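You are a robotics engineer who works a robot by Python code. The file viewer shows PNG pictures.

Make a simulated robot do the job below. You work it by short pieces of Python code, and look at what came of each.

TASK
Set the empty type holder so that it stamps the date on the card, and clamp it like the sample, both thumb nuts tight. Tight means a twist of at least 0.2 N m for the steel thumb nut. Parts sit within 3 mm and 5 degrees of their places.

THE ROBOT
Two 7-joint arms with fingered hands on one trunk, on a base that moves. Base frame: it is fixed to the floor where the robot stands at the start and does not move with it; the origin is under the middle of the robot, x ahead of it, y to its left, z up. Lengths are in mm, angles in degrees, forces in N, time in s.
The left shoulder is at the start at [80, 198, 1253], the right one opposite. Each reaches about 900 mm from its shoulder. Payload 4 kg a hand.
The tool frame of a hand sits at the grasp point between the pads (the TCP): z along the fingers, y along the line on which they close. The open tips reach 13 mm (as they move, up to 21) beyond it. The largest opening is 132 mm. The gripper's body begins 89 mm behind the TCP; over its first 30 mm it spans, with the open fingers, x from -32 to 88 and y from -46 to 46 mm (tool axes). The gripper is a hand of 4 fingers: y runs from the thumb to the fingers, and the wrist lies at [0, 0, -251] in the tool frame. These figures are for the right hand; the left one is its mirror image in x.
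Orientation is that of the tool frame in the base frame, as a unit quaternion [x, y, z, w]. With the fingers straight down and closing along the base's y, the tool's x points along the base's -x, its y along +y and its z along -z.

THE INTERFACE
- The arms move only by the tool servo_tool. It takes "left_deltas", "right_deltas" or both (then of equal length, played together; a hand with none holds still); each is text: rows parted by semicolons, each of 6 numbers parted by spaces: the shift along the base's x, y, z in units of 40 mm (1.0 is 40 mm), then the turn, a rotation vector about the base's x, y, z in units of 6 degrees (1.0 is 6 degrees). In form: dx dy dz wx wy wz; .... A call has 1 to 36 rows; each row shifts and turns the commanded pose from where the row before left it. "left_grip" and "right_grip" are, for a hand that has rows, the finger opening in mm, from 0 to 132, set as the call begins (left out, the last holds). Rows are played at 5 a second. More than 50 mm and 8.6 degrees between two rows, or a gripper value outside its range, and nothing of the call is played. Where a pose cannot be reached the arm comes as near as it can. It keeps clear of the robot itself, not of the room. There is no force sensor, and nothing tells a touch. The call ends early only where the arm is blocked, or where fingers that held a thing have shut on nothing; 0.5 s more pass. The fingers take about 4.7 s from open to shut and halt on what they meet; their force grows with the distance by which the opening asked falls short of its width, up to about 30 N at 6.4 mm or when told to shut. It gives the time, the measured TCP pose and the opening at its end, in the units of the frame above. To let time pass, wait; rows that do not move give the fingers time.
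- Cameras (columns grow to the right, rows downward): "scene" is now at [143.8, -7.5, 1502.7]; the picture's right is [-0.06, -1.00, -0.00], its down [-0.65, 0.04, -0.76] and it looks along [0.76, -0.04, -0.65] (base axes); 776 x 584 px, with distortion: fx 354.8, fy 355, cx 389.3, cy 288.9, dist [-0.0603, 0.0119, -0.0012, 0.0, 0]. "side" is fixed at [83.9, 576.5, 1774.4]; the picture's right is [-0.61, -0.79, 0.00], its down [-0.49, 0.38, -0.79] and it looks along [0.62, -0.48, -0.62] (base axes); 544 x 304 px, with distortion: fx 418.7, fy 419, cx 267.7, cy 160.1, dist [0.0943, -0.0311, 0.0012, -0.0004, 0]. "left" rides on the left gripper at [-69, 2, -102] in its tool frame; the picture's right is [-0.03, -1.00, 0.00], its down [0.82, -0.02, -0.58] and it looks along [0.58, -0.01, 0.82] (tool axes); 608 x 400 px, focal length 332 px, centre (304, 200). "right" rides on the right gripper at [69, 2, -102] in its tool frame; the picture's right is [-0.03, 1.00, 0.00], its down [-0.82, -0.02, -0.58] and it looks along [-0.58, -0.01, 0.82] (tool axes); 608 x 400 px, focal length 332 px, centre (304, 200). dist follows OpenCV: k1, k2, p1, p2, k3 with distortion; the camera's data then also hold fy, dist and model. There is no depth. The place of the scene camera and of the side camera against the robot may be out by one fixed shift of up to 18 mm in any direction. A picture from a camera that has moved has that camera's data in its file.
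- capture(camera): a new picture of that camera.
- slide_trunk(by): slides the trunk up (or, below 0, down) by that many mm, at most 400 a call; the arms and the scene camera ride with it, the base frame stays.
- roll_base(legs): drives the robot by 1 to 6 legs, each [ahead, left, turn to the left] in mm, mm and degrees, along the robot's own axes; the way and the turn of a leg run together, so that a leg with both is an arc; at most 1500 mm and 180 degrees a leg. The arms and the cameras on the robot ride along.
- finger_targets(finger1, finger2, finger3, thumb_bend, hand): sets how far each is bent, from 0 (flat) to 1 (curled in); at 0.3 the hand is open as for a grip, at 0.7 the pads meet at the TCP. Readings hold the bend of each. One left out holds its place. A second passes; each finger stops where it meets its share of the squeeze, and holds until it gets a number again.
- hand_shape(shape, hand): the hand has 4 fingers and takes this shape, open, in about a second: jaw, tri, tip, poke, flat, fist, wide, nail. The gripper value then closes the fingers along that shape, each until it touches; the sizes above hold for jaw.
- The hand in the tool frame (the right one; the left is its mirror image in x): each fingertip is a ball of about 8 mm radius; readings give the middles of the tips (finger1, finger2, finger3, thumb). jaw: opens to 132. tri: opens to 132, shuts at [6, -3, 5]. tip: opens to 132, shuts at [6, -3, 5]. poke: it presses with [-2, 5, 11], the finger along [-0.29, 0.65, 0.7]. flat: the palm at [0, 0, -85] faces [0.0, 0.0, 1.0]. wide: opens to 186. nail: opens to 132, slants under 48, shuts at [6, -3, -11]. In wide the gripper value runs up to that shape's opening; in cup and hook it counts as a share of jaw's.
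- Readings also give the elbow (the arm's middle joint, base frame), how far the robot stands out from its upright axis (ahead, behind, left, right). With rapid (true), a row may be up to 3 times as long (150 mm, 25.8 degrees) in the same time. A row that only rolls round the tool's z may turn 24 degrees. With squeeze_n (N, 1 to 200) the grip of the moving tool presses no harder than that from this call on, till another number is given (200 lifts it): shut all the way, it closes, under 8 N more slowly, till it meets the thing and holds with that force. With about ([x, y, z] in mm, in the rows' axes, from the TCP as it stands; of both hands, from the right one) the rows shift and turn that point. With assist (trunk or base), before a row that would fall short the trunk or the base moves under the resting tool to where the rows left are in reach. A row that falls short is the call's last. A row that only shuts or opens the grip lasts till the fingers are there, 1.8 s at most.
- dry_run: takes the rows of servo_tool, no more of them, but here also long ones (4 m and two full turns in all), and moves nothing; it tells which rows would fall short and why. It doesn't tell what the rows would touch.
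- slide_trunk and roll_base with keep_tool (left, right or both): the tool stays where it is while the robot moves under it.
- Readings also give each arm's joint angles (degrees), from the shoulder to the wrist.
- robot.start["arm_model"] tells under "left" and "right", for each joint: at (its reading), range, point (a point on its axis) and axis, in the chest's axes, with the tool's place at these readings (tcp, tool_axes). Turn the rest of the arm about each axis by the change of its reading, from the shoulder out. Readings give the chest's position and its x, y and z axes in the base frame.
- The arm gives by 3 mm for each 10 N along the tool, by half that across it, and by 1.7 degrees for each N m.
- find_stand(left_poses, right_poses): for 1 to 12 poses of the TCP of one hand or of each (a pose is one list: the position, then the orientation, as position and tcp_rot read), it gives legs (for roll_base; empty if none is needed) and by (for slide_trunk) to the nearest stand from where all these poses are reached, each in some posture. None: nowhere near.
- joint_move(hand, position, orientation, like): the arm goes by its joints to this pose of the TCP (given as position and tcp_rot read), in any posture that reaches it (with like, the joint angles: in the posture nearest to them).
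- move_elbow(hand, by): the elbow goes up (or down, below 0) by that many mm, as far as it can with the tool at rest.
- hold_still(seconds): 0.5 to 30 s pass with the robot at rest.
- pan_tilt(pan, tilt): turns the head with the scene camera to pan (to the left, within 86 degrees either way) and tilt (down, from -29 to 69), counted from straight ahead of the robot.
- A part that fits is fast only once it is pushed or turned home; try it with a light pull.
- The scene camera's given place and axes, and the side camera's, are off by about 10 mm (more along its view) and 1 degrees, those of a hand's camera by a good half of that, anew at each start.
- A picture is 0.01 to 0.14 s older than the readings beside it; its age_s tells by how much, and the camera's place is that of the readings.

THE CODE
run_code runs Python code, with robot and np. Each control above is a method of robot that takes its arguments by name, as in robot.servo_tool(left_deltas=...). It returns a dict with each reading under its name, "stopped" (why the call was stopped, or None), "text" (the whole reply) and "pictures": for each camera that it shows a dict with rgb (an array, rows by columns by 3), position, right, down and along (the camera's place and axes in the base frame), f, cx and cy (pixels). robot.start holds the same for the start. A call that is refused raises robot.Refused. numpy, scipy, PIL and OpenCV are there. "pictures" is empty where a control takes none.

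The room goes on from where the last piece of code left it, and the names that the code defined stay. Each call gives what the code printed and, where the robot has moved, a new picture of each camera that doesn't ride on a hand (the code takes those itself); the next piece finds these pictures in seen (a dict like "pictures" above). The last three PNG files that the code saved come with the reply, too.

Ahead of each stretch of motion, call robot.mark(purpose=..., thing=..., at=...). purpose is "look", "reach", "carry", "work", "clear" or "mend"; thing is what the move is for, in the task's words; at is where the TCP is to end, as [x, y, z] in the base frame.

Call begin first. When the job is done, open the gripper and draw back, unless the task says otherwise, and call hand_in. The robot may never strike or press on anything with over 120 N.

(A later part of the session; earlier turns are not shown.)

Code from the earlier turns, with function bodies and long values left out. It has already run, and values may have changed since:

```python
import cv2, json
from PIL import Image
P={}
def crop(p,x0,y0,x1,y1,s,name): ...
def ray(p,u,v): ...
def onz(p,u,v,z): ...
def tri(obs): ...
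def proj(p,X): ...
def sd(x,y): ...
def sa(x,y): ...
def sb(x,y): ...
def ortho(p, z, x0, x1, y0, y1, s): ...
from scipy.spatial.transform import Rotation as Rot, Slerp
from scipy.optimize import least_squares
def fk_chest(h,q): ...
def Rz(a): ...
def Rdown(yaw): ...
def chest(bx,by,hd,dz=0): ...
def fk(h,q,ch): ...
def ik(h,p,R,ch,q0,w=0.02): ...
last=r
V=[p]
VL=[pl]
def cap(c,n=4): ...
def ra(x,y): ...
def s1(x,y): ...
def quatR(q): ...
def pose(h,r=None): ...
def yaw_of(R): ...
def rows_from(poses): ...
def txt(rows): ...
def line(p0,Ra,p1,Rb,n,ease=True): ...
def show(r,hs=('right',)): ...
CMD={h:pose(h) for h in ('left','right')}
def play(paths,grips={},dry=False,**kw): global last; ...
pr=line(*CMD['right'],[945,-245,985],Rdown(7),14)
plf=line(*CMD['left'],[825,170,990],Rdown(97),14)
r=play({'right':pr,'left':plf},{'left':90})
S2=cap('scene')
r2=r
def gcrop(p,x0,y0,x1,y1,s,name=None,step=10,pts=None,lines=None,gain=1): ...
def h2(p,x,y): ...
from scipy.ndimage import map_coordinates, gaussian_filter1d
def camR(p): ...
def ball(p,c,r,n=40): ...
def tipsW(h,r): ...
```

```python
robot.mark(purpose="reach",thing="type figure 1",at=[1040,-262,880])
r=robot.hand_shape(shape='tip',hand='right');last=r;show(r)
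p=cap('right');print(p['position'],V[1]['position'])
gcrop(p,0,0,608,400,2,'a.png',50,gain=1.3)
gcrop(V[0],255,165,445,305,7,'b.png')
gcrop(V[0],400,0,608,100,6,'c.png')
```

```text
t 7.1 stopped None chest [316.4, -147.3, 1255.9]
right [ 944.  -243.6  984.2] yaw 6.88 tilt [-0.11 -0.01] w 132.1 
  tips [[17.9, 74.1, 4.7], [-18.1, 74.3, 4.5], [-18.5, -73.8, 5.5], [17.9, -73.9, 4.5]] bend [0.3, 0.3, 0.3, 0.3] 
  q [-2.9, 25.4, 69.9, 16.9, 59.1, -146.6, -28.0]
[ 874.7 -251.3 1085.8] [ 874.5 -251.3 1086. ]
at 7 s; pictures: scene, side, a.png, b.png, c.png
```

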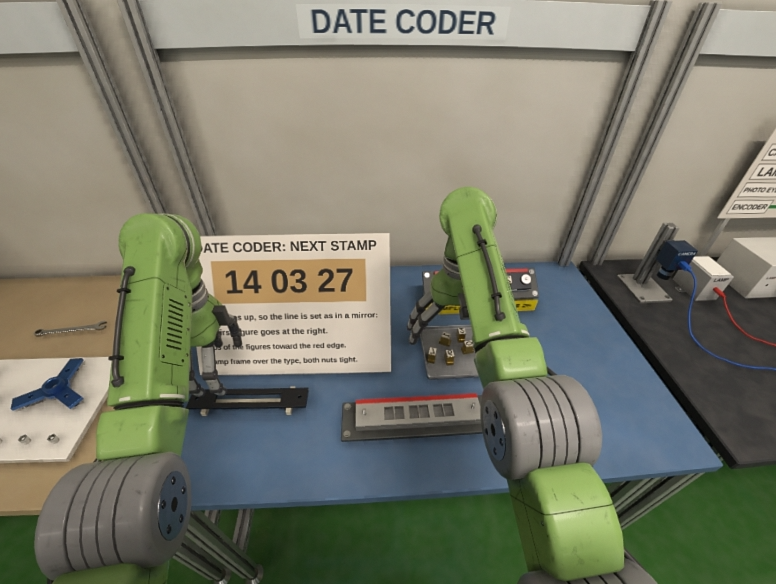

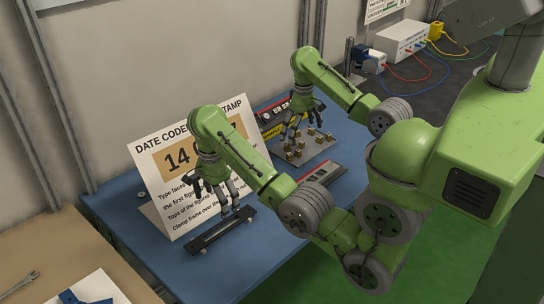

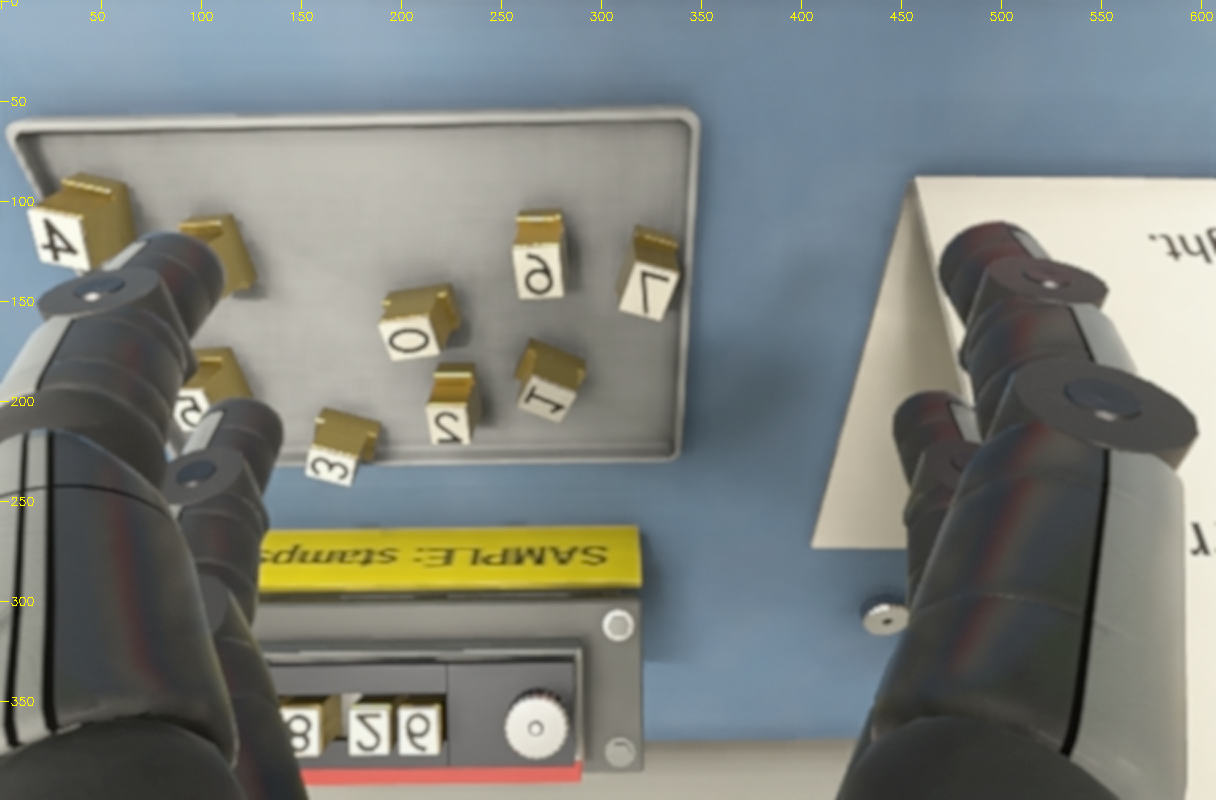

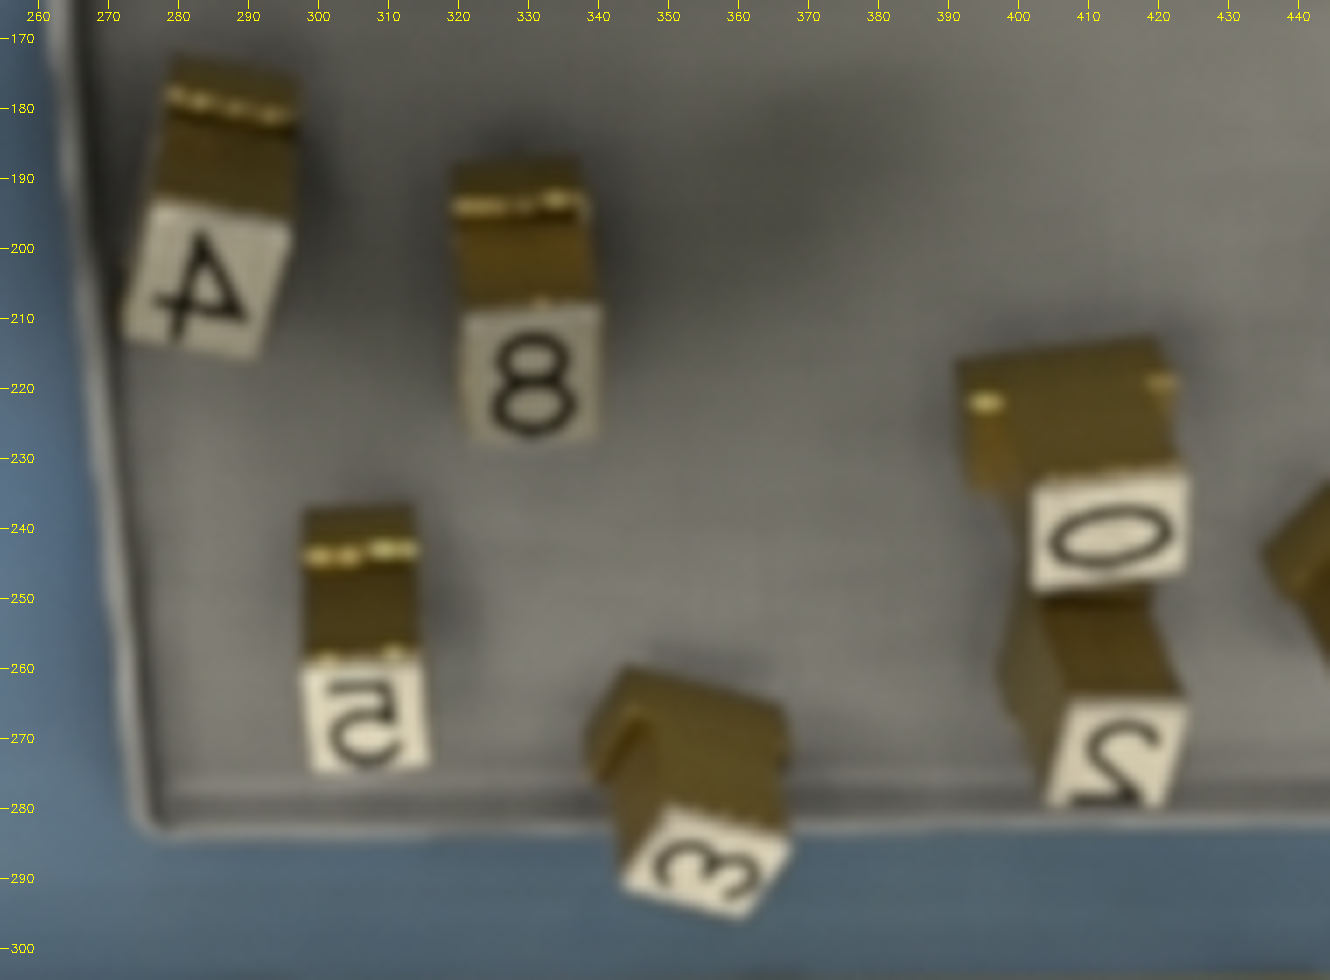

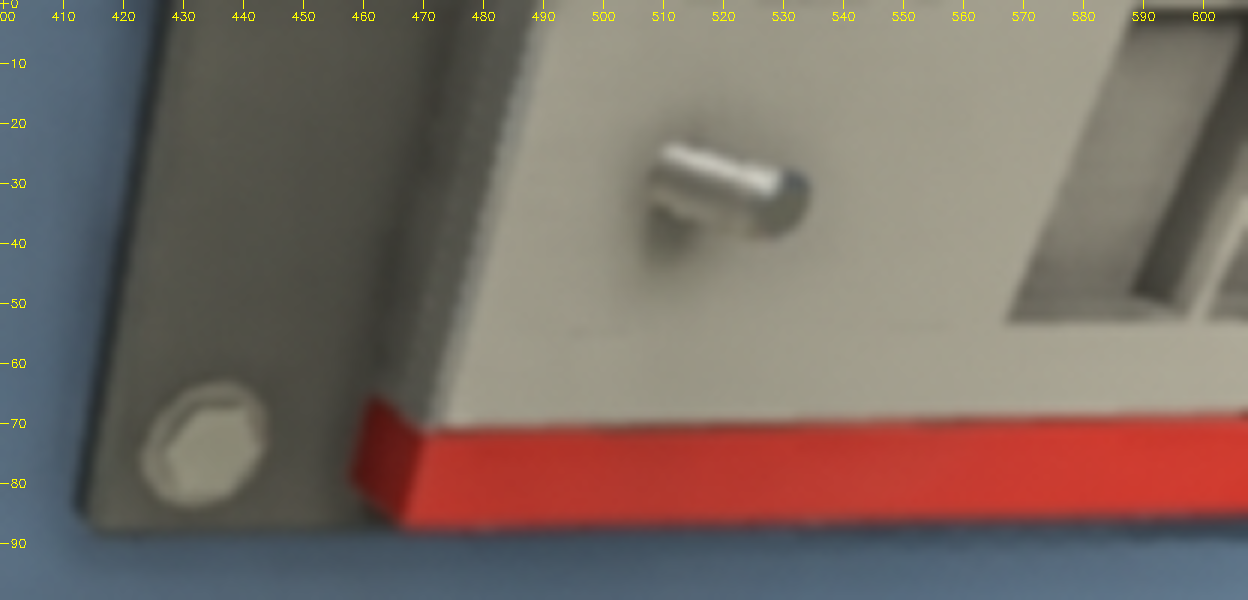

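```python
def gray(p,ch=None):
    g=p['rgb'].astype(float)
    return g.mean(2) if ch is None else g[...,ch]
def edge_search(g,pt,n,rng=3,sign=0):
    t=np.arange(-rng-1,rng+1.01,0.2)
    pr=map_coordinates(g,[pt[1]+t*n[1],pt[0]+t*n[0]],order=1,mode='nearest')
    d=gaussian_filter1d(pr,3,order=1,mode='nearest')*5
    d=np.abs(d) if sign==0 else d*sign
    k=5+np.argmax(d[5:-5]);den=d[k-1]-2*d[k]+d[k+1]
    o=0.5*(d[k-1]-d[k+1])/den if den<0 else 0
    return pt+(t[k]+np.clip(o,-1,1)*0.2)*n,d[k]
def quadfit(p,c0,rng=2.0,sign=-1,ch=2,it=2):
    g=gray(p,ch);c=np.array(c0,float)
    for _ in range(it):
        cen=c.mean(0);L=[]
        for i in range(4):
            a,b=c[i],c[(i+1)%4];d=(b-a)/np.linalg.norm(b-a);n=np.array([d[1],-d[0]])
            if n@(a-cen)<0:n=-n
            ss=np.linspace(.15,.85,15)
            E=np.array([edge_search(g,a+(b-a)*s,n,rng,sign)[0] for s in ss])
            vx,vy,x0,y0=cv2.fitLine(E.astype(np.float32),cv2.DIST_L1,0,.01,.01).ravel()
            L.append(np.cross([x0,y0,1],[x0+vx*20,y0+vy*20,1]))
        c=np.array([(lambda z:z[:2]/z[2])(np.cross(L[i-1],L[i])) for i in range(4)])
        rng=min(rng,1.5)
    return c
# corner order: glyph top-left, top-right, bottom-right, bottom-left (seen from above)
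Q={}
Q[1,'1']=quadfit(V[1],[(287.5,196.5),(279,210.5),(258.5,203),(266,188)])
Q[1,'7']=quadfit(V[1],[(318,130.5),(339,137),(330,160),(309,154)])
Q[1,'6']=quadfit(V[1],[(256,124),(279,122.5),(281.3,148),(259.3,149.2)])
Q[1,'2']=quadfit(V[1],[(212.8,202.7),(233,202.7),(235,221.7),(216,222)],rng=1)
Q[1,'0']=quadfit(V[1],[(213,158),(220,176.5),(196,180),(189.3,161)])
Q[1,'3']=quadfit(V[1],[(178,228),(175,243),(152.7,237.3),(155,223.5)])
Q[1,'4']=quadfit(V[1],[(14,104),(40,109),(45.3,135),(20.6,130)])
Q[0,'4']=quadfit(V[0],[(276.3,193),(296.3,197),(291,216),(272,212.7)])
Q[0,'8']=quadfit(V[0],[(320.5,209.7),(340.5,208.3),(340,227.3),(321.3,228.3)],rng=1)
Q[0,'5']=quadfit(V[0],[(297.5,259.7),(314.5,258.8),(316,273.8),(299,275)],rng=1.5)
Q[0,'0']=quadfit(V[0],[(424.5,232),(424,246.3),(402,249),(402,234)])
Q[0,'2']=quadfit(V[0],[(407.3,264.5),(424.3,264.7),(420.5,279.8),(404,279.8)],rng=1)
Q[0,'3']=quadfit(V[0],[(368,285),(361,296),(343,291),(350,280)])
def tipedges(p,c,r,a0,a1,n=25,rng=6):
    g=gray(p);out=[]
    for a in np.radians(np.linspace(a0,a1,n)):
        nn=np.array([np.cos(a),-np.sin(a)])
        e,s=edge_search(g,np.array(c)+r*nn,nn,rng,+1)
        if s>3: out.append(e)
    return np.array(out)
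TE=[tipedges(V[0],(494,135),24,80,210),tipedges(V[1],(466,214),20,85,200),tipedges(V[0],(121,218),20,-30,100),tipedges(V[0],(87,139),24,-30,105)]
a=gcrop(V[0],50,100,160,250,5,None,pts=np.vstack(TE),gain=1.5);b=gcrop(V[1],430,100,540,250,5,None,pts=np.vstack(TE),gain=1.5)
Image.fromarray(np.hstack([a,b])).save('a.png')
gcrop(V[1],140,90,360,255,5,'b.png',lines=[np.r_[c,c[:1]] for k,c in Q.items() if k[0]==1])
for n in '4023':
    X=np.array([tri([(V[0],*Q[0,n][i]),(V[1],*Q[1,n][i])])[0] for i in range(4)]);print(n,X.mean(0),np.linalg.norm(X-np.roll(X,-1,0),axis=1))
print('foot0 a',tri([(V[0],391,215.7),(V[1],194.5,145.3)]),tri([(V[0],419.5,212.7),(V[1],225,141)]))
print('foot3 a',tri([(V[0],344,259.5),(V[1],162,203.3)]),tri([(V[0],366,265.5),(V[1],190.7,210.7)]))
print('foot4 a',tri([(V[0],279.5,172),(V[1],40,86)]),tri([(V[0],297.5,175.5),(V[1],63,91)]))
print('shoulder4',tri([(V[0],278,177.8),(V[1],31,90.5)]),tri([(V[0],296.8,181.5),(V[1],56,95.5)]))
```

```text
4 [ 974.66 -424.29  877.02] [15.48 19.45 15.71 20.01]
0 [1002.44 -312.88  875.75] [16.07 18.58 16.05 18.38]
2 [1041.28 -300.34  874.69] [15.62 20.11 15.5  22.28]
3 [1067.11 -350.26  875.66] [15.88 19.14 16.71 18.4 ]
foot0 a (array([ 998.2 , -326.96,  848.44]), [0.74, 0.74]) (array([ 991.72, -302.73,  849.42]), [0.74, 0.74])
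foot3 a (array([1057.07, -360.51,  848.92]), [0.36, 0.36]) (array([1063.91, -336.57,  848.04]), [0.61, 0.61])
foot4 a (array([ 961.27, -429.97,  850.21]), [0.59, 0.59]) (array([ 963.29, -414.98,  850.18]), [0.52, 0.52])
shoulder4 (array([ 961.78, -430.66,  858.79]), [0.52, 0.52]) (array([ 964.06, -415.32,  858.19]), [0.64, 0.64])
at 7 s; pictures: a.png, b.png
```

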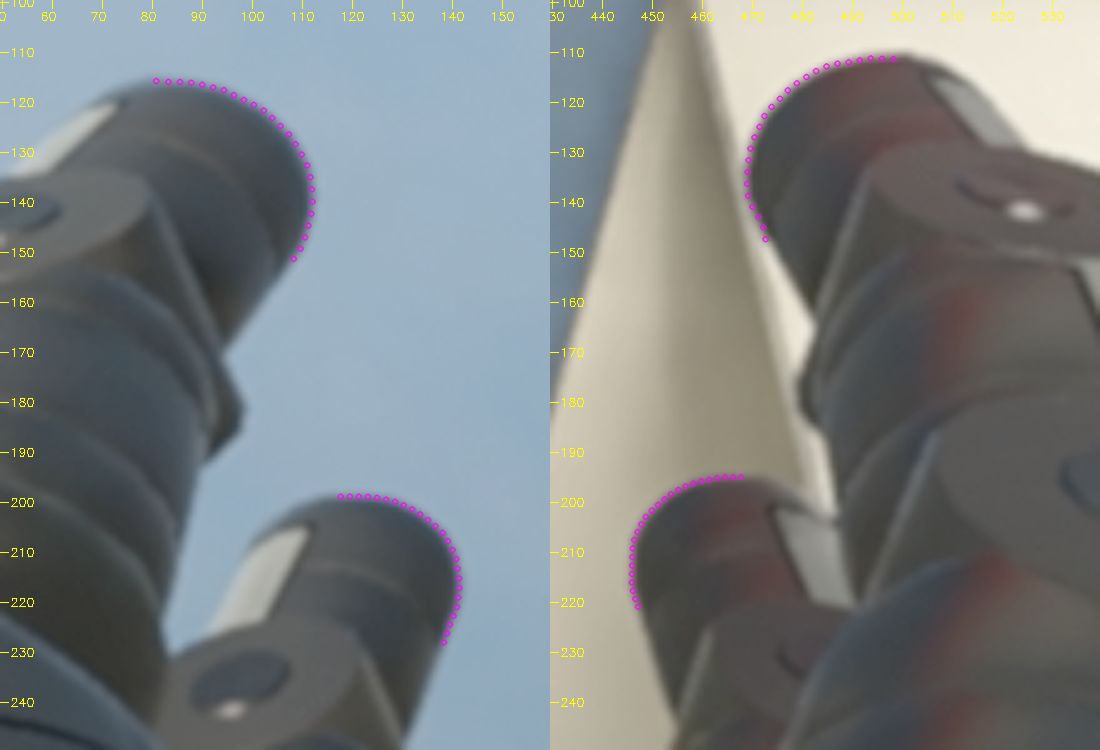

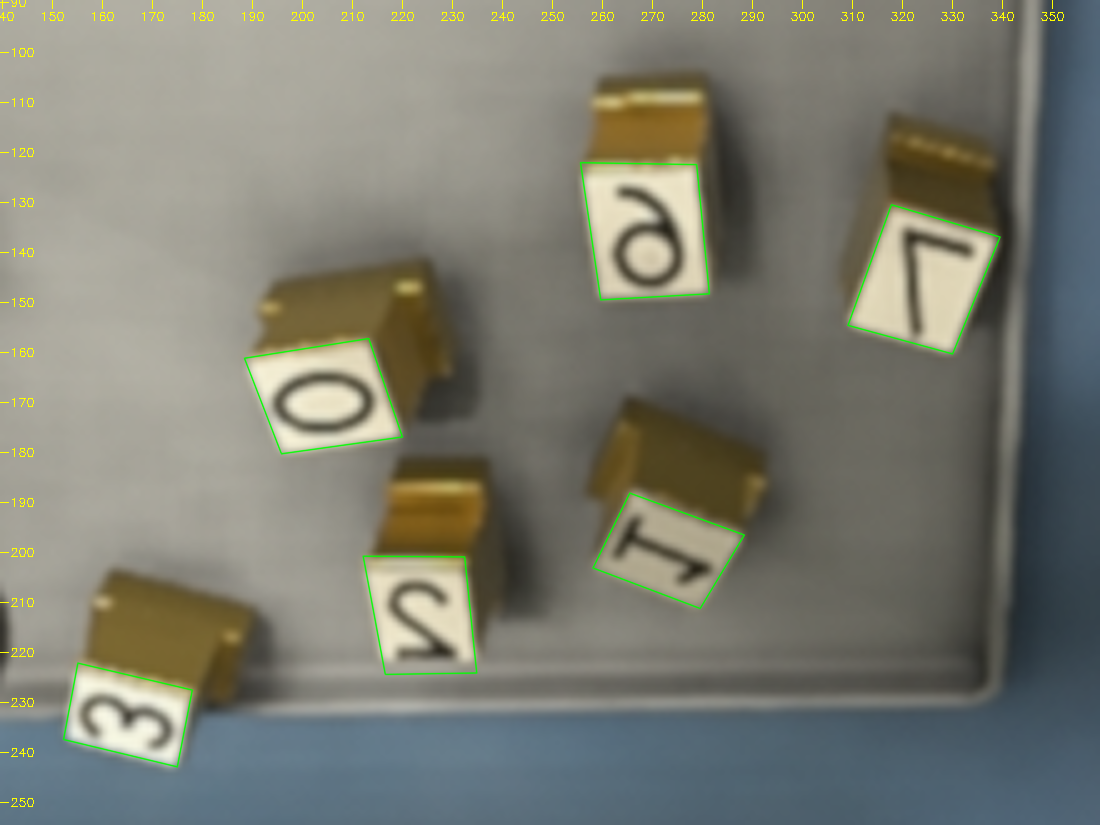

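```python
Q[1,'2']=np.array([(212.5,202.2),(233,202.2),(235,222.2),(216,222.4)]);Q[0,'2']=np.array([(407.3,264.2),(424.3,264.4),(420.5,280.2),(404,280.2)])
def orth(M): u,_,vt=np.linalg.svd(M);return u@vt
MN={'right':(np.array([69.4,1.6,-101.8]),orth(np.array([[-.0256,-.8156,-.5781],[.9997,-.021,-.0145],[-.0004,-.5783,.8158]])))}
Mx=np.diag([-1.,1,1]);MN['left']=(Mx@MN['right'][0],Mx@MN['right'][1]@Mx)
def corr(p,c):
    R=camR(p);q=dict(p);q['position']=np.array(p['position'])+R@c[:3]
    R=R@Rot.from_rotvec(np.radians(c[3:6])).as_matrix();q['right'],q['down'],q['along']=R.T;return q
def toolcam(h,c,rgb=None):
    t,R=MN[h];return corr(dict(position=t,right=R[:,0],down=R[:,1],along=R[:,2],f=332.5,cx=304.,cy=200.,rgb=rgb),c)
def rays(p,uv):
    uv=np.atleast_2d(uv);d=np.array(p['along'])+np.outer((uv[:,0]-p['cx'])/p['f'],p['right'])+np.outer((uv[:,1]-p['cy'])/p['f'],p['down'])
    return d/np.linalg.norm(d,axis=1)[:,None]
def ballres(p,E,c): return np.linalg.norm(np.cross(rays(p,E),c-p['position']),axis=1)
def face(x,y,hd,z,w=15.9,l=18.8):
    a=Rz(hd)[:,0];b=Rz(hd)[:,1];c=np.array([x,y,z])
    return np.array([c+a*l/2+b*w/2,c+a*l/2-b*w/2,c-a*l/2-b*w/2,c-a*l/2+b*w/2])
def facepose(p,c,z):
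    X=np.array([onz(p,*u,z) for u in c]);a=(X[0]+X[1]-X[2]-X[3])/2;b=(X[0]+X[3]-X[1]-X[2])/2
    d=a+np.array([b[1],-b[0],0])
    return np.r_[X.mean(0)[:2],np.degrees(np.arctan2(d[1],d[0]))],np.linalg.norm(a),np.linalg.norm(b)
tips0=np.array(robot.start['right_fingertips'])
names=list('140327685')
x0=np.r_[np.zeros(6),8,875,np.zeros(12),np.concatenate([facepose(V[k],Q[k,n],875)[0] for n in names for k in [1 if (1,n) in Q else 0]])]
def f(x):
    c=x[:6];tc=toolcam('right',c);out=[c/np.array([4,4,6,.4,.4,.4]),[(x[6]-8)/1]]
    for E,t in zip(TE,tips0): out.append((ballres(tc,E,t)-x[6])/1.0)
    vs=[corr(corr(V[k],x[8+6*k:14+6*k]),c) for k in (0,1)];out.append(x[8:20]/np.tile([.5,.5,.5,.1,.1,.1],2))
    for (k,n),q in Q.items():
        i=20+3*names.index(n);out.append((proj(vs[k],face(*x[i:i+3],x[7]))-q).ravel()/.5)
    return np.concatenate(out)
s=least_squares(f,x0);x=s.x;print(x[:8],x[8:20],np.sqrt(np.mean(s.fun**2)));print(np.sqrt(np.diag(np.linalg.inv(s.jac.T@s.jac)))[:8])
CC={'right':x[:6].copy()};TP={n:x[20+3*i:23+3*i] for i,n in enumerate(names)};ZT=x[7]
for n in TP: print(n,TP[n])
for E,t in zip(TE,tips0): print(ballres(toolcam('right',x[:6]),E,t))
```

```text
[  3.3    4.68  -4.12   0.56   0.84  -0.43   8.18 881.34] [ 0.01  0.28 -0.01 -0.    0.06 -0.04 -0.01 -0.28  0.    0.04 -0.04  0.09] 0.79016166942832
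[0.52 0.63 0.74 0.22 0.17 0.11 0.32 1.21]
1 [1022.11 -255.04   70.31]
4 [ 974.56 -417.09  172.91]
0 [1000.14 -305.51  105.44]
3 [1064.08 -341.64   76.35]
2 [1038.   -292.72 -174.12]
7 [ 973.01 -222.33  168.67]
6 [ 969.6  -260.63 -171.38]
8 [ 984.7  -378.54 -169.34]
5 [1040.33 -391.42 -168.54]
[7.93 7.94 8.   7.98 8.01 8.15 8.24 8.25 8.22 8.22 8.23 8.17 8.21 8.22 8.09 8.07 8.05 7.98 7.92 7.93 7.94 7.81 7.68 7.69 8.01]
[7.74 7.74 7.82 7.86 7.89 7.97 8.06 8.11 8.16 8.24 8.26 8.3  8.38 8.48 8.49 8.5  8.54 8.48 8.4  8.37 8.41 8.51 8.56 8.58 8.63]
[8.42 8.2  8.06 8.05 8.1  8.07 8.08 8.09 8.1  8.2  8.21 8.21 8.24 8.16 8.12 8.08 8.07 8.05 8.04 7.98 7.95 7.91 7.86 7.87 7.93]
[7.84 7.91 7.92 7.94 8.04 8.14 8.23 8.35 8.44 8.44 8.48 8.54 8.51 8.53 8.58 8.52 8.46 8.46 8.51 8.44 8.44 8.42 8.37 8.33 8.4 ]
at 7 s; pictures: none, as the robot has not moved
```

```python
PIN=np.array([18.,0,5])
def tcp_for(pt,yaw,off=None):
    R=Rdown(yaw);return np.array(pt,float)-R@(PIN if off is None else np.array(off)),R
t=tcp_for([*TP['1'][:2],922],TP['1'][2]-90)
ps=line(*CMD['right'],*t,14)
robot.mark(purpose="reach",thing="type figure 1",at=t[0].round().tolist())
r=play({'right':ps},{'right':36})
V.append(cap('right'));r3=r
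gcrop(V[-1],0,0,608,400,2,'a.png',50,gain=1.3,lines=[ball(toolcam('right',CC['right']),np.array(c),8) for c in r['right_fingertips']]+[proj(corr(V[-1],CC['right']),face(*TP[n],ZT))[[0,1,2,3,0]] for n in '103276'])
```

```text
t 10.4 stopped None chest [315.9, -147.9, 1250.6]
right [1038.1 -260.5  927.9] yaw -19.45 tilt [-0.02 -0.11] w 36.3 
  tips [[17.8, 25.8, 5.2], [-19.2, 26.7, 4.6], [-18.6, -26.9, 5.0], [17.6, -25.8, 5.3]] bend [0.59, 0.59, 0.59, 0.59] 
  q [0.0, 59.3, 22.2, 16.2, 41.3, -121.0, -22.2]
  err right [-0.95  0.6   0.9 ] [-0.11  0.02  0.24]
at 10 s; pictures: scene, side, a.png
```

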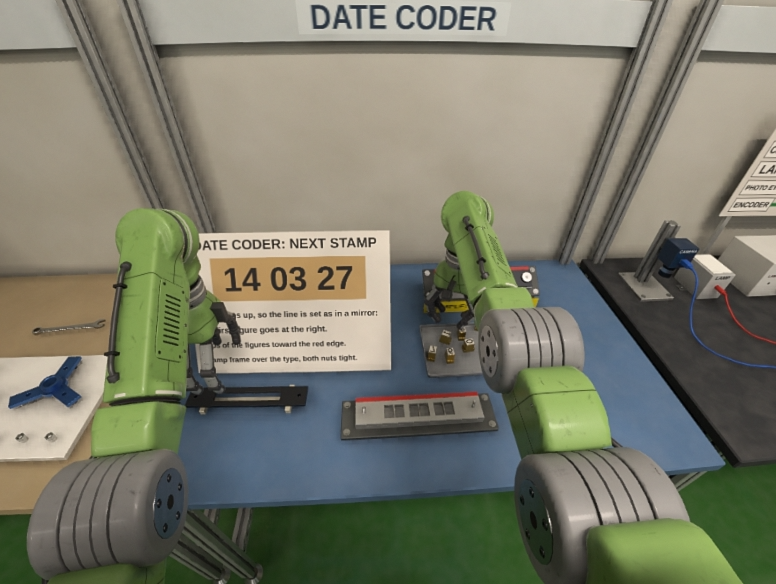

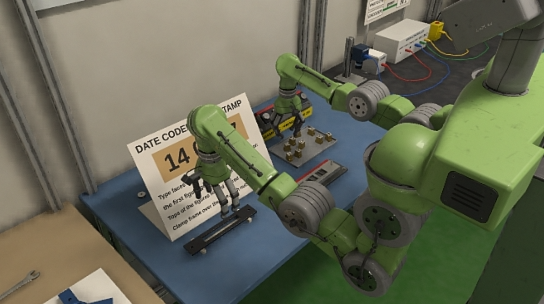

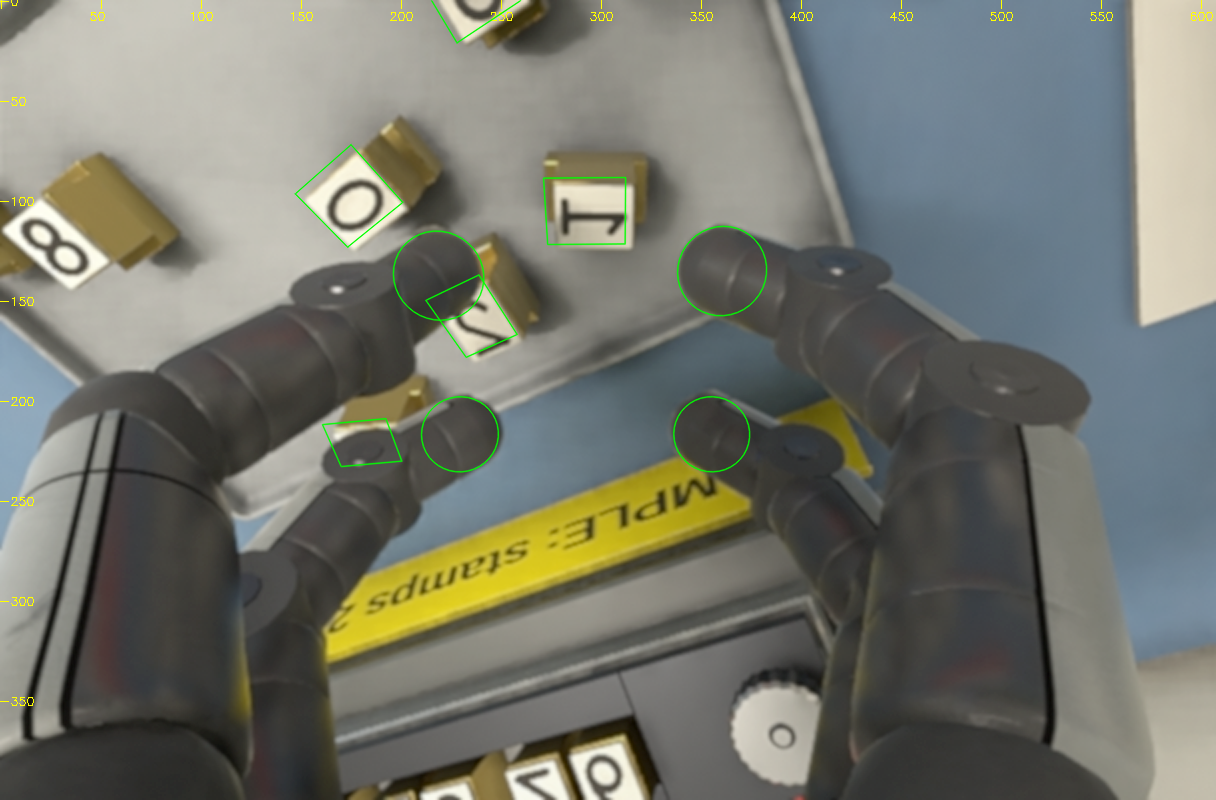

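```python
Q[2,'1']=quadfit(V[2],[(316,90),(316,123),(277,123),(276,90)],rng=3)
Q[2,'0']=quadfit(V[2],[(177,75),(203,102),(176,123),(150,98)],rng=3)
def auto_tips(h,p,r,which=(0,1,2,3),c=None):
    tc=toolcam(h,CC[h] if c is None else c);out=[]
    for i in which:
        t=np.array(r[h+'_fingertips'][i]);B=ball(tc,t,8);cen=(B.max(0)+B.min(0))/2;rad=(B.max(0)-B.min(0)).mean()/2
        E=tipedges(p,cen,rad,*((110,230) if cen[0]>proj(tc,np.array([t[0],0,t[2]]))[0,0] else (-50,70)),rng=4)
        out.append((E,t))
    return out
TIPOBS=list(zip(TE,tips0))+auto_tips('right',V[2],r3,(0,1,2))
def bundle():
    global TP,ZT,VC
    nv=len(V);o=8+6*nv
    x0=np.r_[CC['right'],8,ZT,np.zeros(6*nv),np.concatenate([TP[n] for n in names])]
    def f(x):
        c=x[:6];tc=toolcam('right',c);out=[c/np.array([4,4,6,.5,.5,.5]),[(x[6]-8)/1]]
        for E,t in TIPOBS: out.append((ballres(tc,E,t)-x[6])/1.5)
        vs=[corr(corr(V[k],x[8+6*k:14+6*k]),c) for k in range(nv)];out.append(x[8:o]/np.tile([.5,.5,.5,.1,.1,.1],nv))
        for (k,n),q in Q.items():
            i=o+3*names.index(n);out.append((proj(vs[k],face(*x[i:i+3],x[7]))-q).ravel()/.5)
        return np.concatenate(out)
    s=least_squares(f,x0,loss='soft_l1',f_scale=2);x=s.x;print(x[:8],'\n',x[8:o].reshape(-1,6),np.sqrt(np.mean(s.fun**2)));print('sd',np.sqrt(np.diag(np.linalg.inv(s.jac.T@s.jac)))[:8])
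    CC['right']=x[:6].copy();TP={n:x[o+3*i:o+3+3*i] for i,n in enumerate(names)};ZT=x[7]
    VC=[corr(corr(V[k],x[8+6*k:14+6*k]),x[:6]) for k in range(nv)]
    for n in TP: print(n,TP[n])
bundle()
gcrop(V[2],130,50,430,260,4,'a.png',lines=[np.r_[c,c[:1]] for k,c in Q.items() if k[0]==2],pts=np.vstack([e for e,t in TIPOBS[4:]]))
def fingerpts(x,y):
    s=np.sign(y);a=np.radians(np.interp(abs(y),[8,26,74],[42,36,8]))
    return np.array([[x,y+s*t*np.sin(a),5-t*np.cos(a)] for t in np.linspace(0,25,8)])
def clearance(pts,others):
    best=(99,None)
    for n in others:
        L=(pts-[*TP[n][:2],ZT-13.5])@Rz(TP[n][2]);d=np.linalg.norm(np.maximum(np.abs(L)-[9.7,8,13.5],0),axis=1).min()-8.3
        if d<best[0]:best=(round(d,1),n)
    return best
rest=list(names)
for n in '140327':
    rest.remove(n);t,R=tcp_for([*TP[n][:2],ZT-7],TP[n][2]-90)
    print(n,'f1',clearance(fingerpts(18,26)@R.T+t,rest),'th',clearance(fingerpts(18,-26)@R.T+t,rest))
    print('   f2',[(y,clearance(fingerpts(-18,y)@R.T+t,rest)[0]) for y in (26,34,42,50,58,66,74)])
    print('   f3',[(y,clearance(fingerpts(-18,-y)@R.T+t,rest)[0]) for y in (26,34,42,50,58,66,74)])
print('label',onz(VC[1],319,263,852),'card corner',onz(VC[1],458,88,853),onz(VC[1],406,273.5,853),'nut',onz(VC[1],443,310.5,862))
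```

```text
[  3.     4.44  -4.17   0.4    0.87  -0.34   8.17 879.9 ] 
 [[-0.3   0.16  0.22  0.01 -0.03 -0.04]
 [ 0.37  0.1  -0.16 -0.01  0.03  0.06]
 [-0.17 -0.22 -0.03  0.01 -0.02  0.01]] 0.744288062137142
sd [0.5  0.59 0.67 0.23 0.18 0.13 0.2  0.94]
1 [1024.4  -254.24   69.84]
4 [ 975.99 -417.87  172.78]
0 [1002.   -305.68  105.24]
3 [1066.65 -342.03   76.19]
2 [1040.37 -292.63 -174.21]
7 [ 974.67 -221.52  168.64]
6 [ 971.28 -260.2  -171.18]
8 [ 986.29 -379.12 -169.58]
5 [1042.53 -392.17 -168.92]
1 f1 (np.float64(41.2), '7') th (np.float64(2.1), '0')
   f2 [(26, np.float64(36.9)), (34, np.float64(44.9)), (42, np.float64(52.8)), (50, np.float64(60.8)), (58, np.float64(68.8)), (66, np.float64(76.8)), (74, np.float64(84.8))]
   f3 [(26, np.float64(-8.3)), (34, np.float64(-8.3)), (42, np.float64(-2.6)), (50, np.float64(4.6)), (58, np.float64(11.8)), (66, np.float64(17.2)), (74, np.float64(18.1))]
4 f1 (np.float64(29.8), '8') th (np.float64(22.5), '5')
   f2 [(26, np.float64(13.0)), (34, np.float64(20.6)), (42, np.float64(28.4)), (50, np.float64(36.2)), (58, np.float64(44.1)), (66, np.float64(52.0)), (74, np.float64(59.9))]
   f3 [(26, np.float64(0.7)), (34, np.float64(2.9)), (42, np.float64(-2.9)), (50, np.float64(-8.3)), (58, np.float64(-8.3)), (66, np.float64(-8.3)), (74, np.float64(-6.7))]
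0 f1 (np.float64(4.9), '6') th (np.float64(25.1), '8')
   f2 [(26, np.float64(6.1)), (34, np.float64(14.0)), (42, np.float64(21.9)), (50, np.float64(29.9)), (58, np.float64(30.3)), (66, np.float64(27.1)), (74, np.float64(24.0))]
   f3 [(26, np.float64(7.6)), (34, np.float64(4.7)), (42, np.float64(1.3)), (50, np.float64(-1.9)), (58, np.float64(-3.0)), (66, np.float64(2.4)), (74, np.float64(6.8))]
3 f1 (np.float64(17.7), '2') th (np.float64(3.2), '5')
   f2 [(26, np.float64(53.4)), (34, np.float64(53.2)), (42, np.float64(53.4)), (50, np.float64(54.5)), (58, np.float64(56.5)), (66, np.float64(59.2)), (74, np.float64(61.9))]
   f3 [(26, np.float64(33.0)), (34, np.float64(30.7)), (42, np.float64(28.6)), (50, np.float64(27.3)), (58, np.float64(27.0)), (66, np.float64(28.0)), (74, np.float64(30.6))]
2 f1 (np.float64(29.1), '6') th (np.float64(79.0), '6')
   f2 [(26, np.float64(11.6)), (34, np.float64(6.5)), (42, np.float64(0.8)), (50, np.float64(-5.4)), (58, np.float64(-8.3)), (66, np.float64(-8.3)), (74, np.float64(-8.3))]
   f3 [(26, np.float64(73.2)), (34, np.float64(81.2)), (42, np.float64(89.2)), (50, np.float64(97.1)), (58, 99), (66, 99), (74, 99)]
7 f1 (np.float64(30.7), '6') th (np.float64(23.4), '6')
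   f2 [(26, np.float64(64.2)), (34, np.float64(66.9)), (42, np.float64(70.1)), (50, np.float64(73.9)), (58, np.float64(78.3)), (66, np.float64(83.2)), (74, np.float64(88.5))]
   f3 [(26, np.float64(57.3)), (34, np.float64(59.6)), (42, np.float64(62.7)), (50, np.float64(66.6)), (58, np.float64(71.1)), (66, np.float64(76.1)), (74, np.float64(81.6))]
label [1116.96 -204.81  852.  ] card corner [ 932.73 -129.66  853.  ] [1122.08 -113.04  853.  ] nut [1166.01  -60.9   862.  ]
at 10 s; pictures: a.png
```

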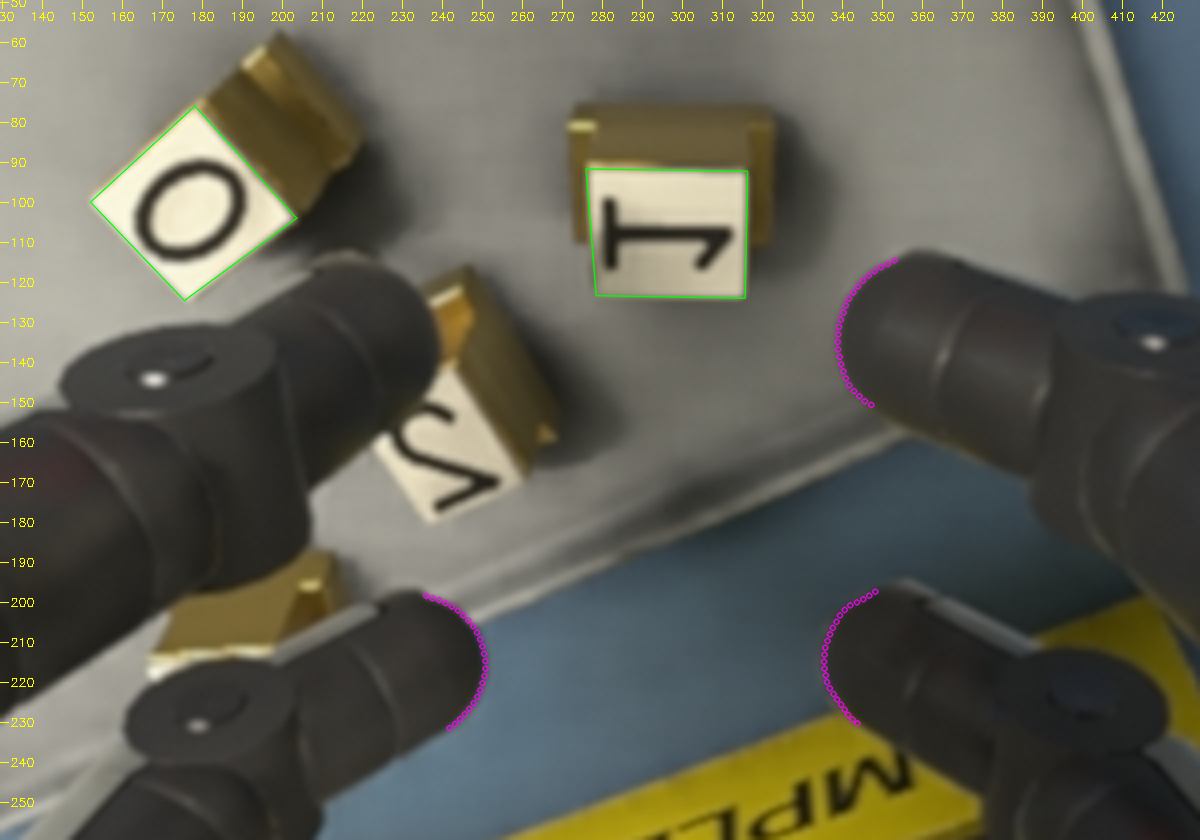

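```python
def truepose(h,pc):
    tc=toolcam(h,CC[h]);R=camR(pc)@camR(tc).T;return pc['position']-R@tc['position'],R
def retarget(h,now,want):
    return CMD[h][0]+want[0]-now[0], want[1]@now[1].T@CMD[h][1]
now=truepose('right',VC[2]);print(now[0],yaw_of(now[1]),CMD['right'][0])
want=tcp_for([*TP['1'][:2],ZT-7],TP['1'][2]-90)
robot.mark(purpose="reach",thing="type figure 1",at=want[0].round().tolist())
r=robot.finger_targets(finger1=0.605,thumb_bend=0.605,finger3=0.38,hand='right');last=r;show(r)
t=(CMD['right'][0]+want[0]-now[0],want[1])
mid=t[0]+[0,0,22]
ps=line(*CMD['right'],mid,t[1],3,False)+line(mid,t[1],*t,4,False)
r=play({'right':ps},squeeze_n=15)
V.append(cap('right'))
def overlay(h,p,r,extra=[],name='a.png',box=(0,0,608,400),s=2):
    gcrop(p,*box,s,name,50 if s<3 else 10,gain=1.3,lines=[ball(toolcam(h,CC[h]),np.array(c),8) for c in r[h+'_fingertips']]+extra)
overlay('right',V[-1],r,[proj(corr(V[-1],CC['right']),face(*TP[n],ZT))[[0,1,2,3,0]] for n in '1032'])
```

```text
[1036.27 -260.03  927.67] -19.448698607006285 [1039.05 -261.1   927.  ]
t 12.0 stopped None chest [315.9, -147.9, 1250.6]
right [1036.5 -260.5  928.9] yaw -19.45 tilt [-0.02 -0.11] w 34.2 
  tips [[18.3, 26.0, 4.1], [-19.2, 26.7, 4.6], [-18.5, -59.9, 5.0], [18.6, -23.8, 4.7]] bend [0.6, 0.59, 0.38, 0.6] 
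  q [0.0, 58.2, 23.7, 16.3, 41.7, -121.6, -21.8]
t 13.8 stopped None chest [316.0, -147.9, 1250.6]
right [1042.9 -259.7  878.2] yaw -20.04 tilt [-0.36 -0.05] w 34.2 
  tips [[18.3, 26.0, 4.1], [-19.2, 26.7, 4.6], [-18.5, -59.9, 5.0], [18.6, -23.8, 4.7]] bend [0.6, 0.59, 0.38, 0.6] 
  q [0.0, 64.3, 9.1, 17.2, 35.7, -110.5, -27.4]
  err right [-1.18  1.82  0.97] [-0.05  0.36  0.12]
at 14 s; pictures: scene, side, a.png
```

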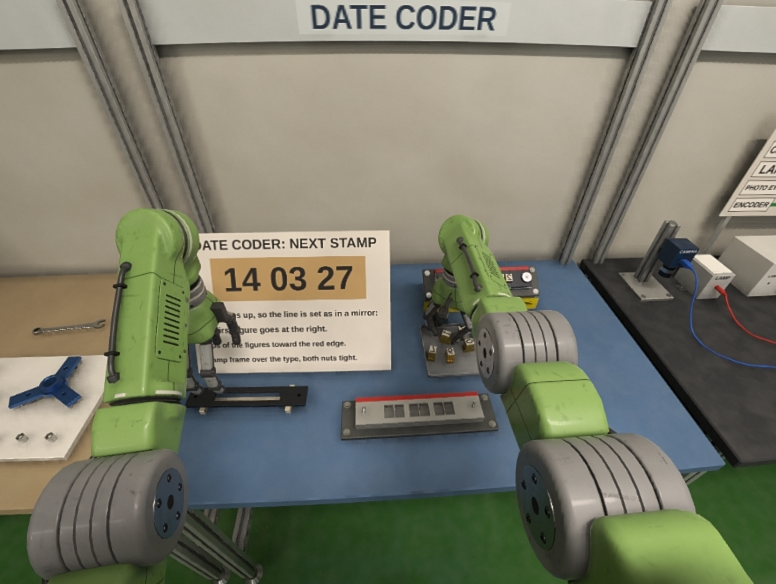

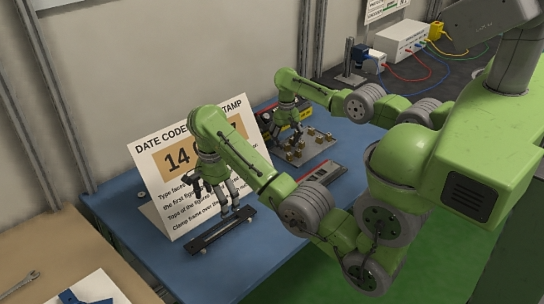

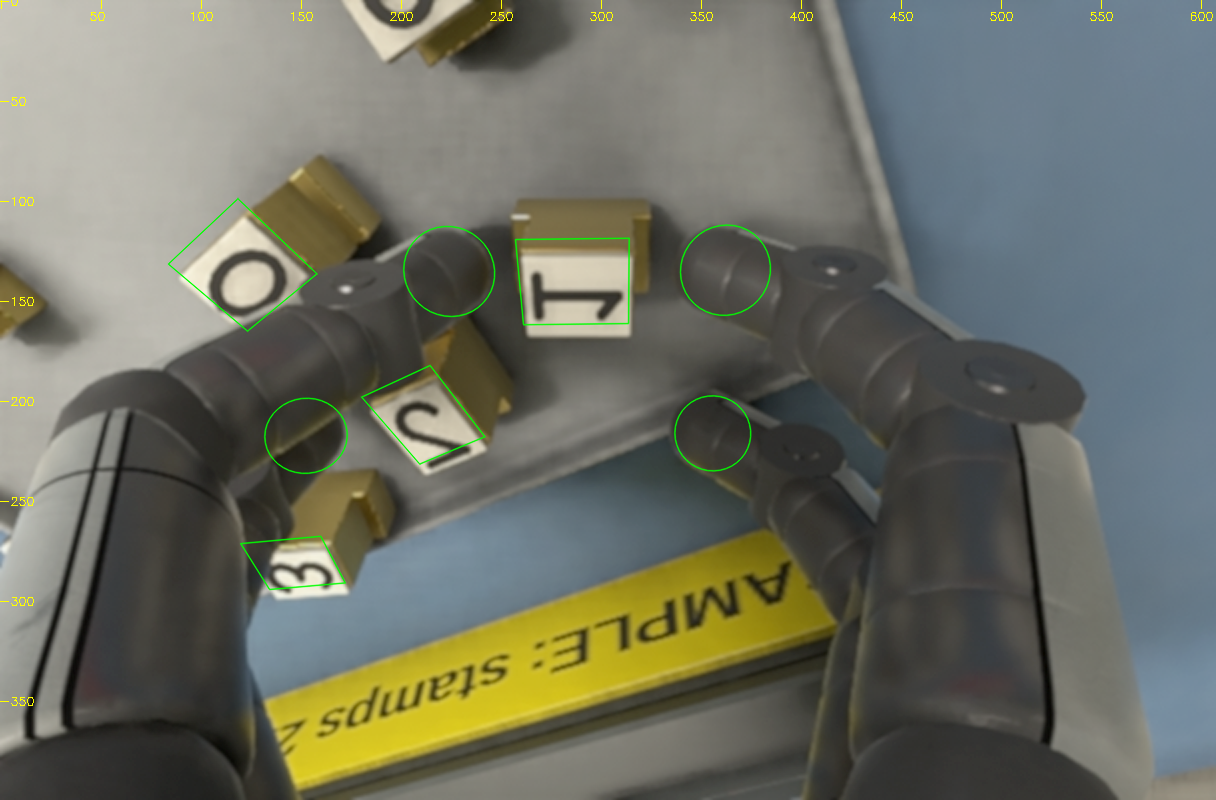

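```python
Q[3,'1']=quadfit(V[3],[(316,124),(315,167.5),(263,167.5),(260,124.5)],rng=3)
Q[3,'2']=quadfit(V[3],[(183,202),(216,188),(244,223),(212,236)],rng=3)
bundle()
now=truepose('right',VC[3]);print(now[0],yaw_of(now[1]),CMD['right'][0],truepose('right',corr(V[3],CC['right']))[0])
print('piece in tool',now[1].T@(np.r_[TP['1'][:2],ZT]-now[0]))
gcrop(V[3],170,80,400,250,5,'a.png',lines=[np.r_[c,c[:1]] for k,c in Q.items() if k[0]==3])
rr=robot.capture(camera='right');print(rr['text'])
```

```text
[  3.29   3.88  -4.23   0.17   0.75  -0.3    8.16 879.37] 
 [[-0.58  0.09  0.28  0.03 -0.08 -0.02]
 [ 0.36  0.29 -0.05 -0.04  0.04  0.04]
 [ 0.13  0.44  0.22 -0.06  0.01  0.02]
 [-0.18 -1.3  -0.51  0.08 -0.02  0.02]] 0.9483878986223783
sd [0.48 0.54 0.67 0.21 0.17 0.13 0.2  0.83]
1 [1025.75 -254.34   69.29]
4 [ 976.89 -418.63  172.64]
0 [1003.17 -306.04  105.15]
3 [1068.35 -342.71   76.04]
2 [1042.08 -293.12 -172.51]
7 [ 975.74 -221.48  168.59]
6 [ 972.3  -260.28 -171.19]
8 [ 987.32 -379.76 -169.71]
5 [1044.   -392.97 -169.09]
[1041.34 -259.56  877.16] -20.070167581555612 [1044.08 -261.52  877.23] [1042.82 -259.91  877.6 ]
piece in tool [16.45 -0.46 -2.16]
taken
at 14 s; pictures: a.png
```

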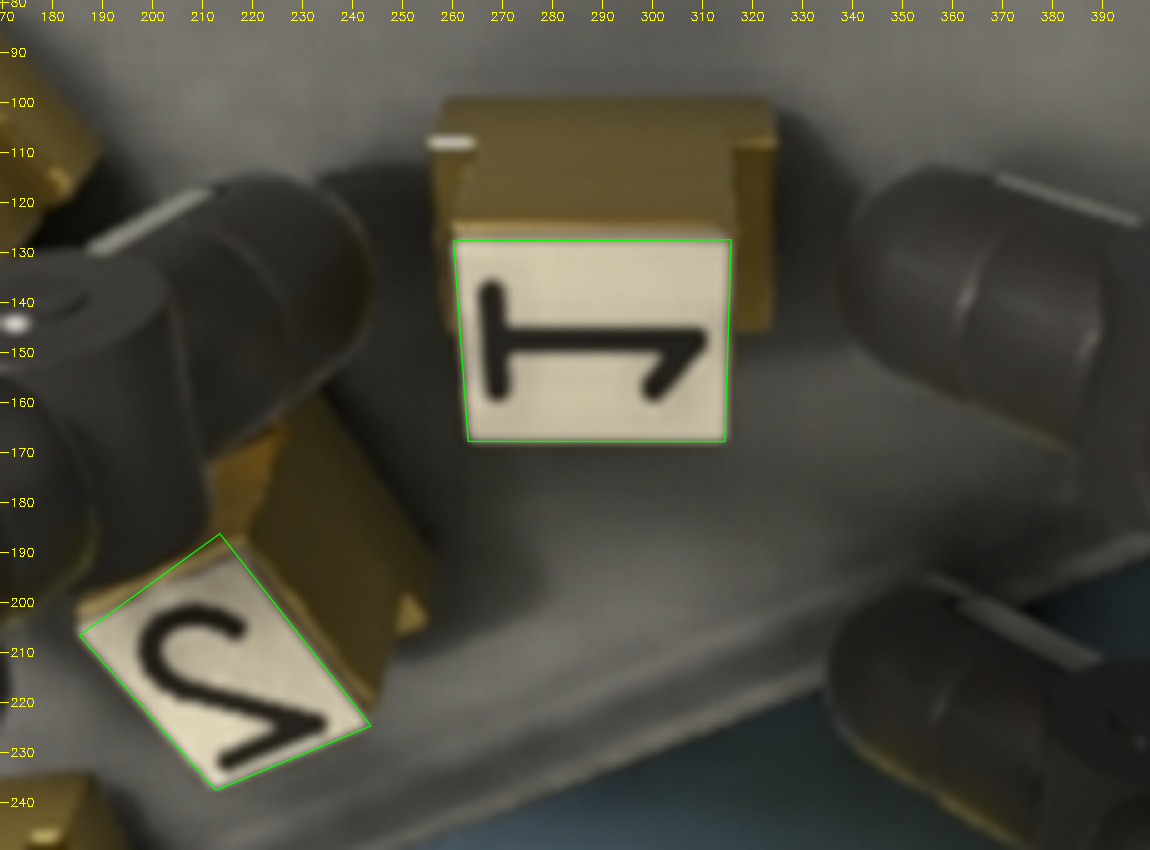

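```python
del Q[3,'2']
def shift(h,d,n=1,ease=False,R=None):
    return line(*CMD[h],CMD[h][0]+np.array(d,float),CMD[h][1] if R is None else R,n,ease)
r=play({'right':shift('right',CMD['right'][1]@np.array([-1.8,-0.4,0]))})
r=robot.finger_targets(finger1=0.72,thumb_bend=0.72,hand='right');last=r;show(r)
p=cap('right');overlay('right',p,r,box=(130,50,430,260),s=4)
```

```text
t 14.3 stopped None chest [316.1, -148.0, 1250.6]
right [1044.4 -262.   878.3] yaw -20.04 tilt [-0.36 -0.05] w 34.2 
  tips [[18.3, 26.0, 4.1], [-19.2, 26.7, 4.6], [-18.5, -59.9, 5.0], [18.6, -23.8, 4.7]] bend [0.6, 0.59, 0.38, 0.6] 
  q [0.2, 65.1, 8.3, 17.0, 35.5, -110.2, -27.7]
  err right [-1.23  0.51  1.07] [-0.05  0.36  0.12]
t 15.6 stopped None chest [315.7, -148.0, 1250.6]
right [1043.8 -261.7  879.8] yaw -20.04 tilt [-0.36 -0.05] w 14.8 
  tips [[18.6, 24.6, 7.1], [-19.2, 26.7, 4.6], [-18.5, -59.9, 5.0], [18.0, -5.7, 4.5]] bend [0.59, 0.59, 0.38, 0.7] 
  q [0.2, 65.2, 8.3, 17.0, 35.6, -110.3, -27.7]
at 16 s; pictures: scene, side, a.png
```

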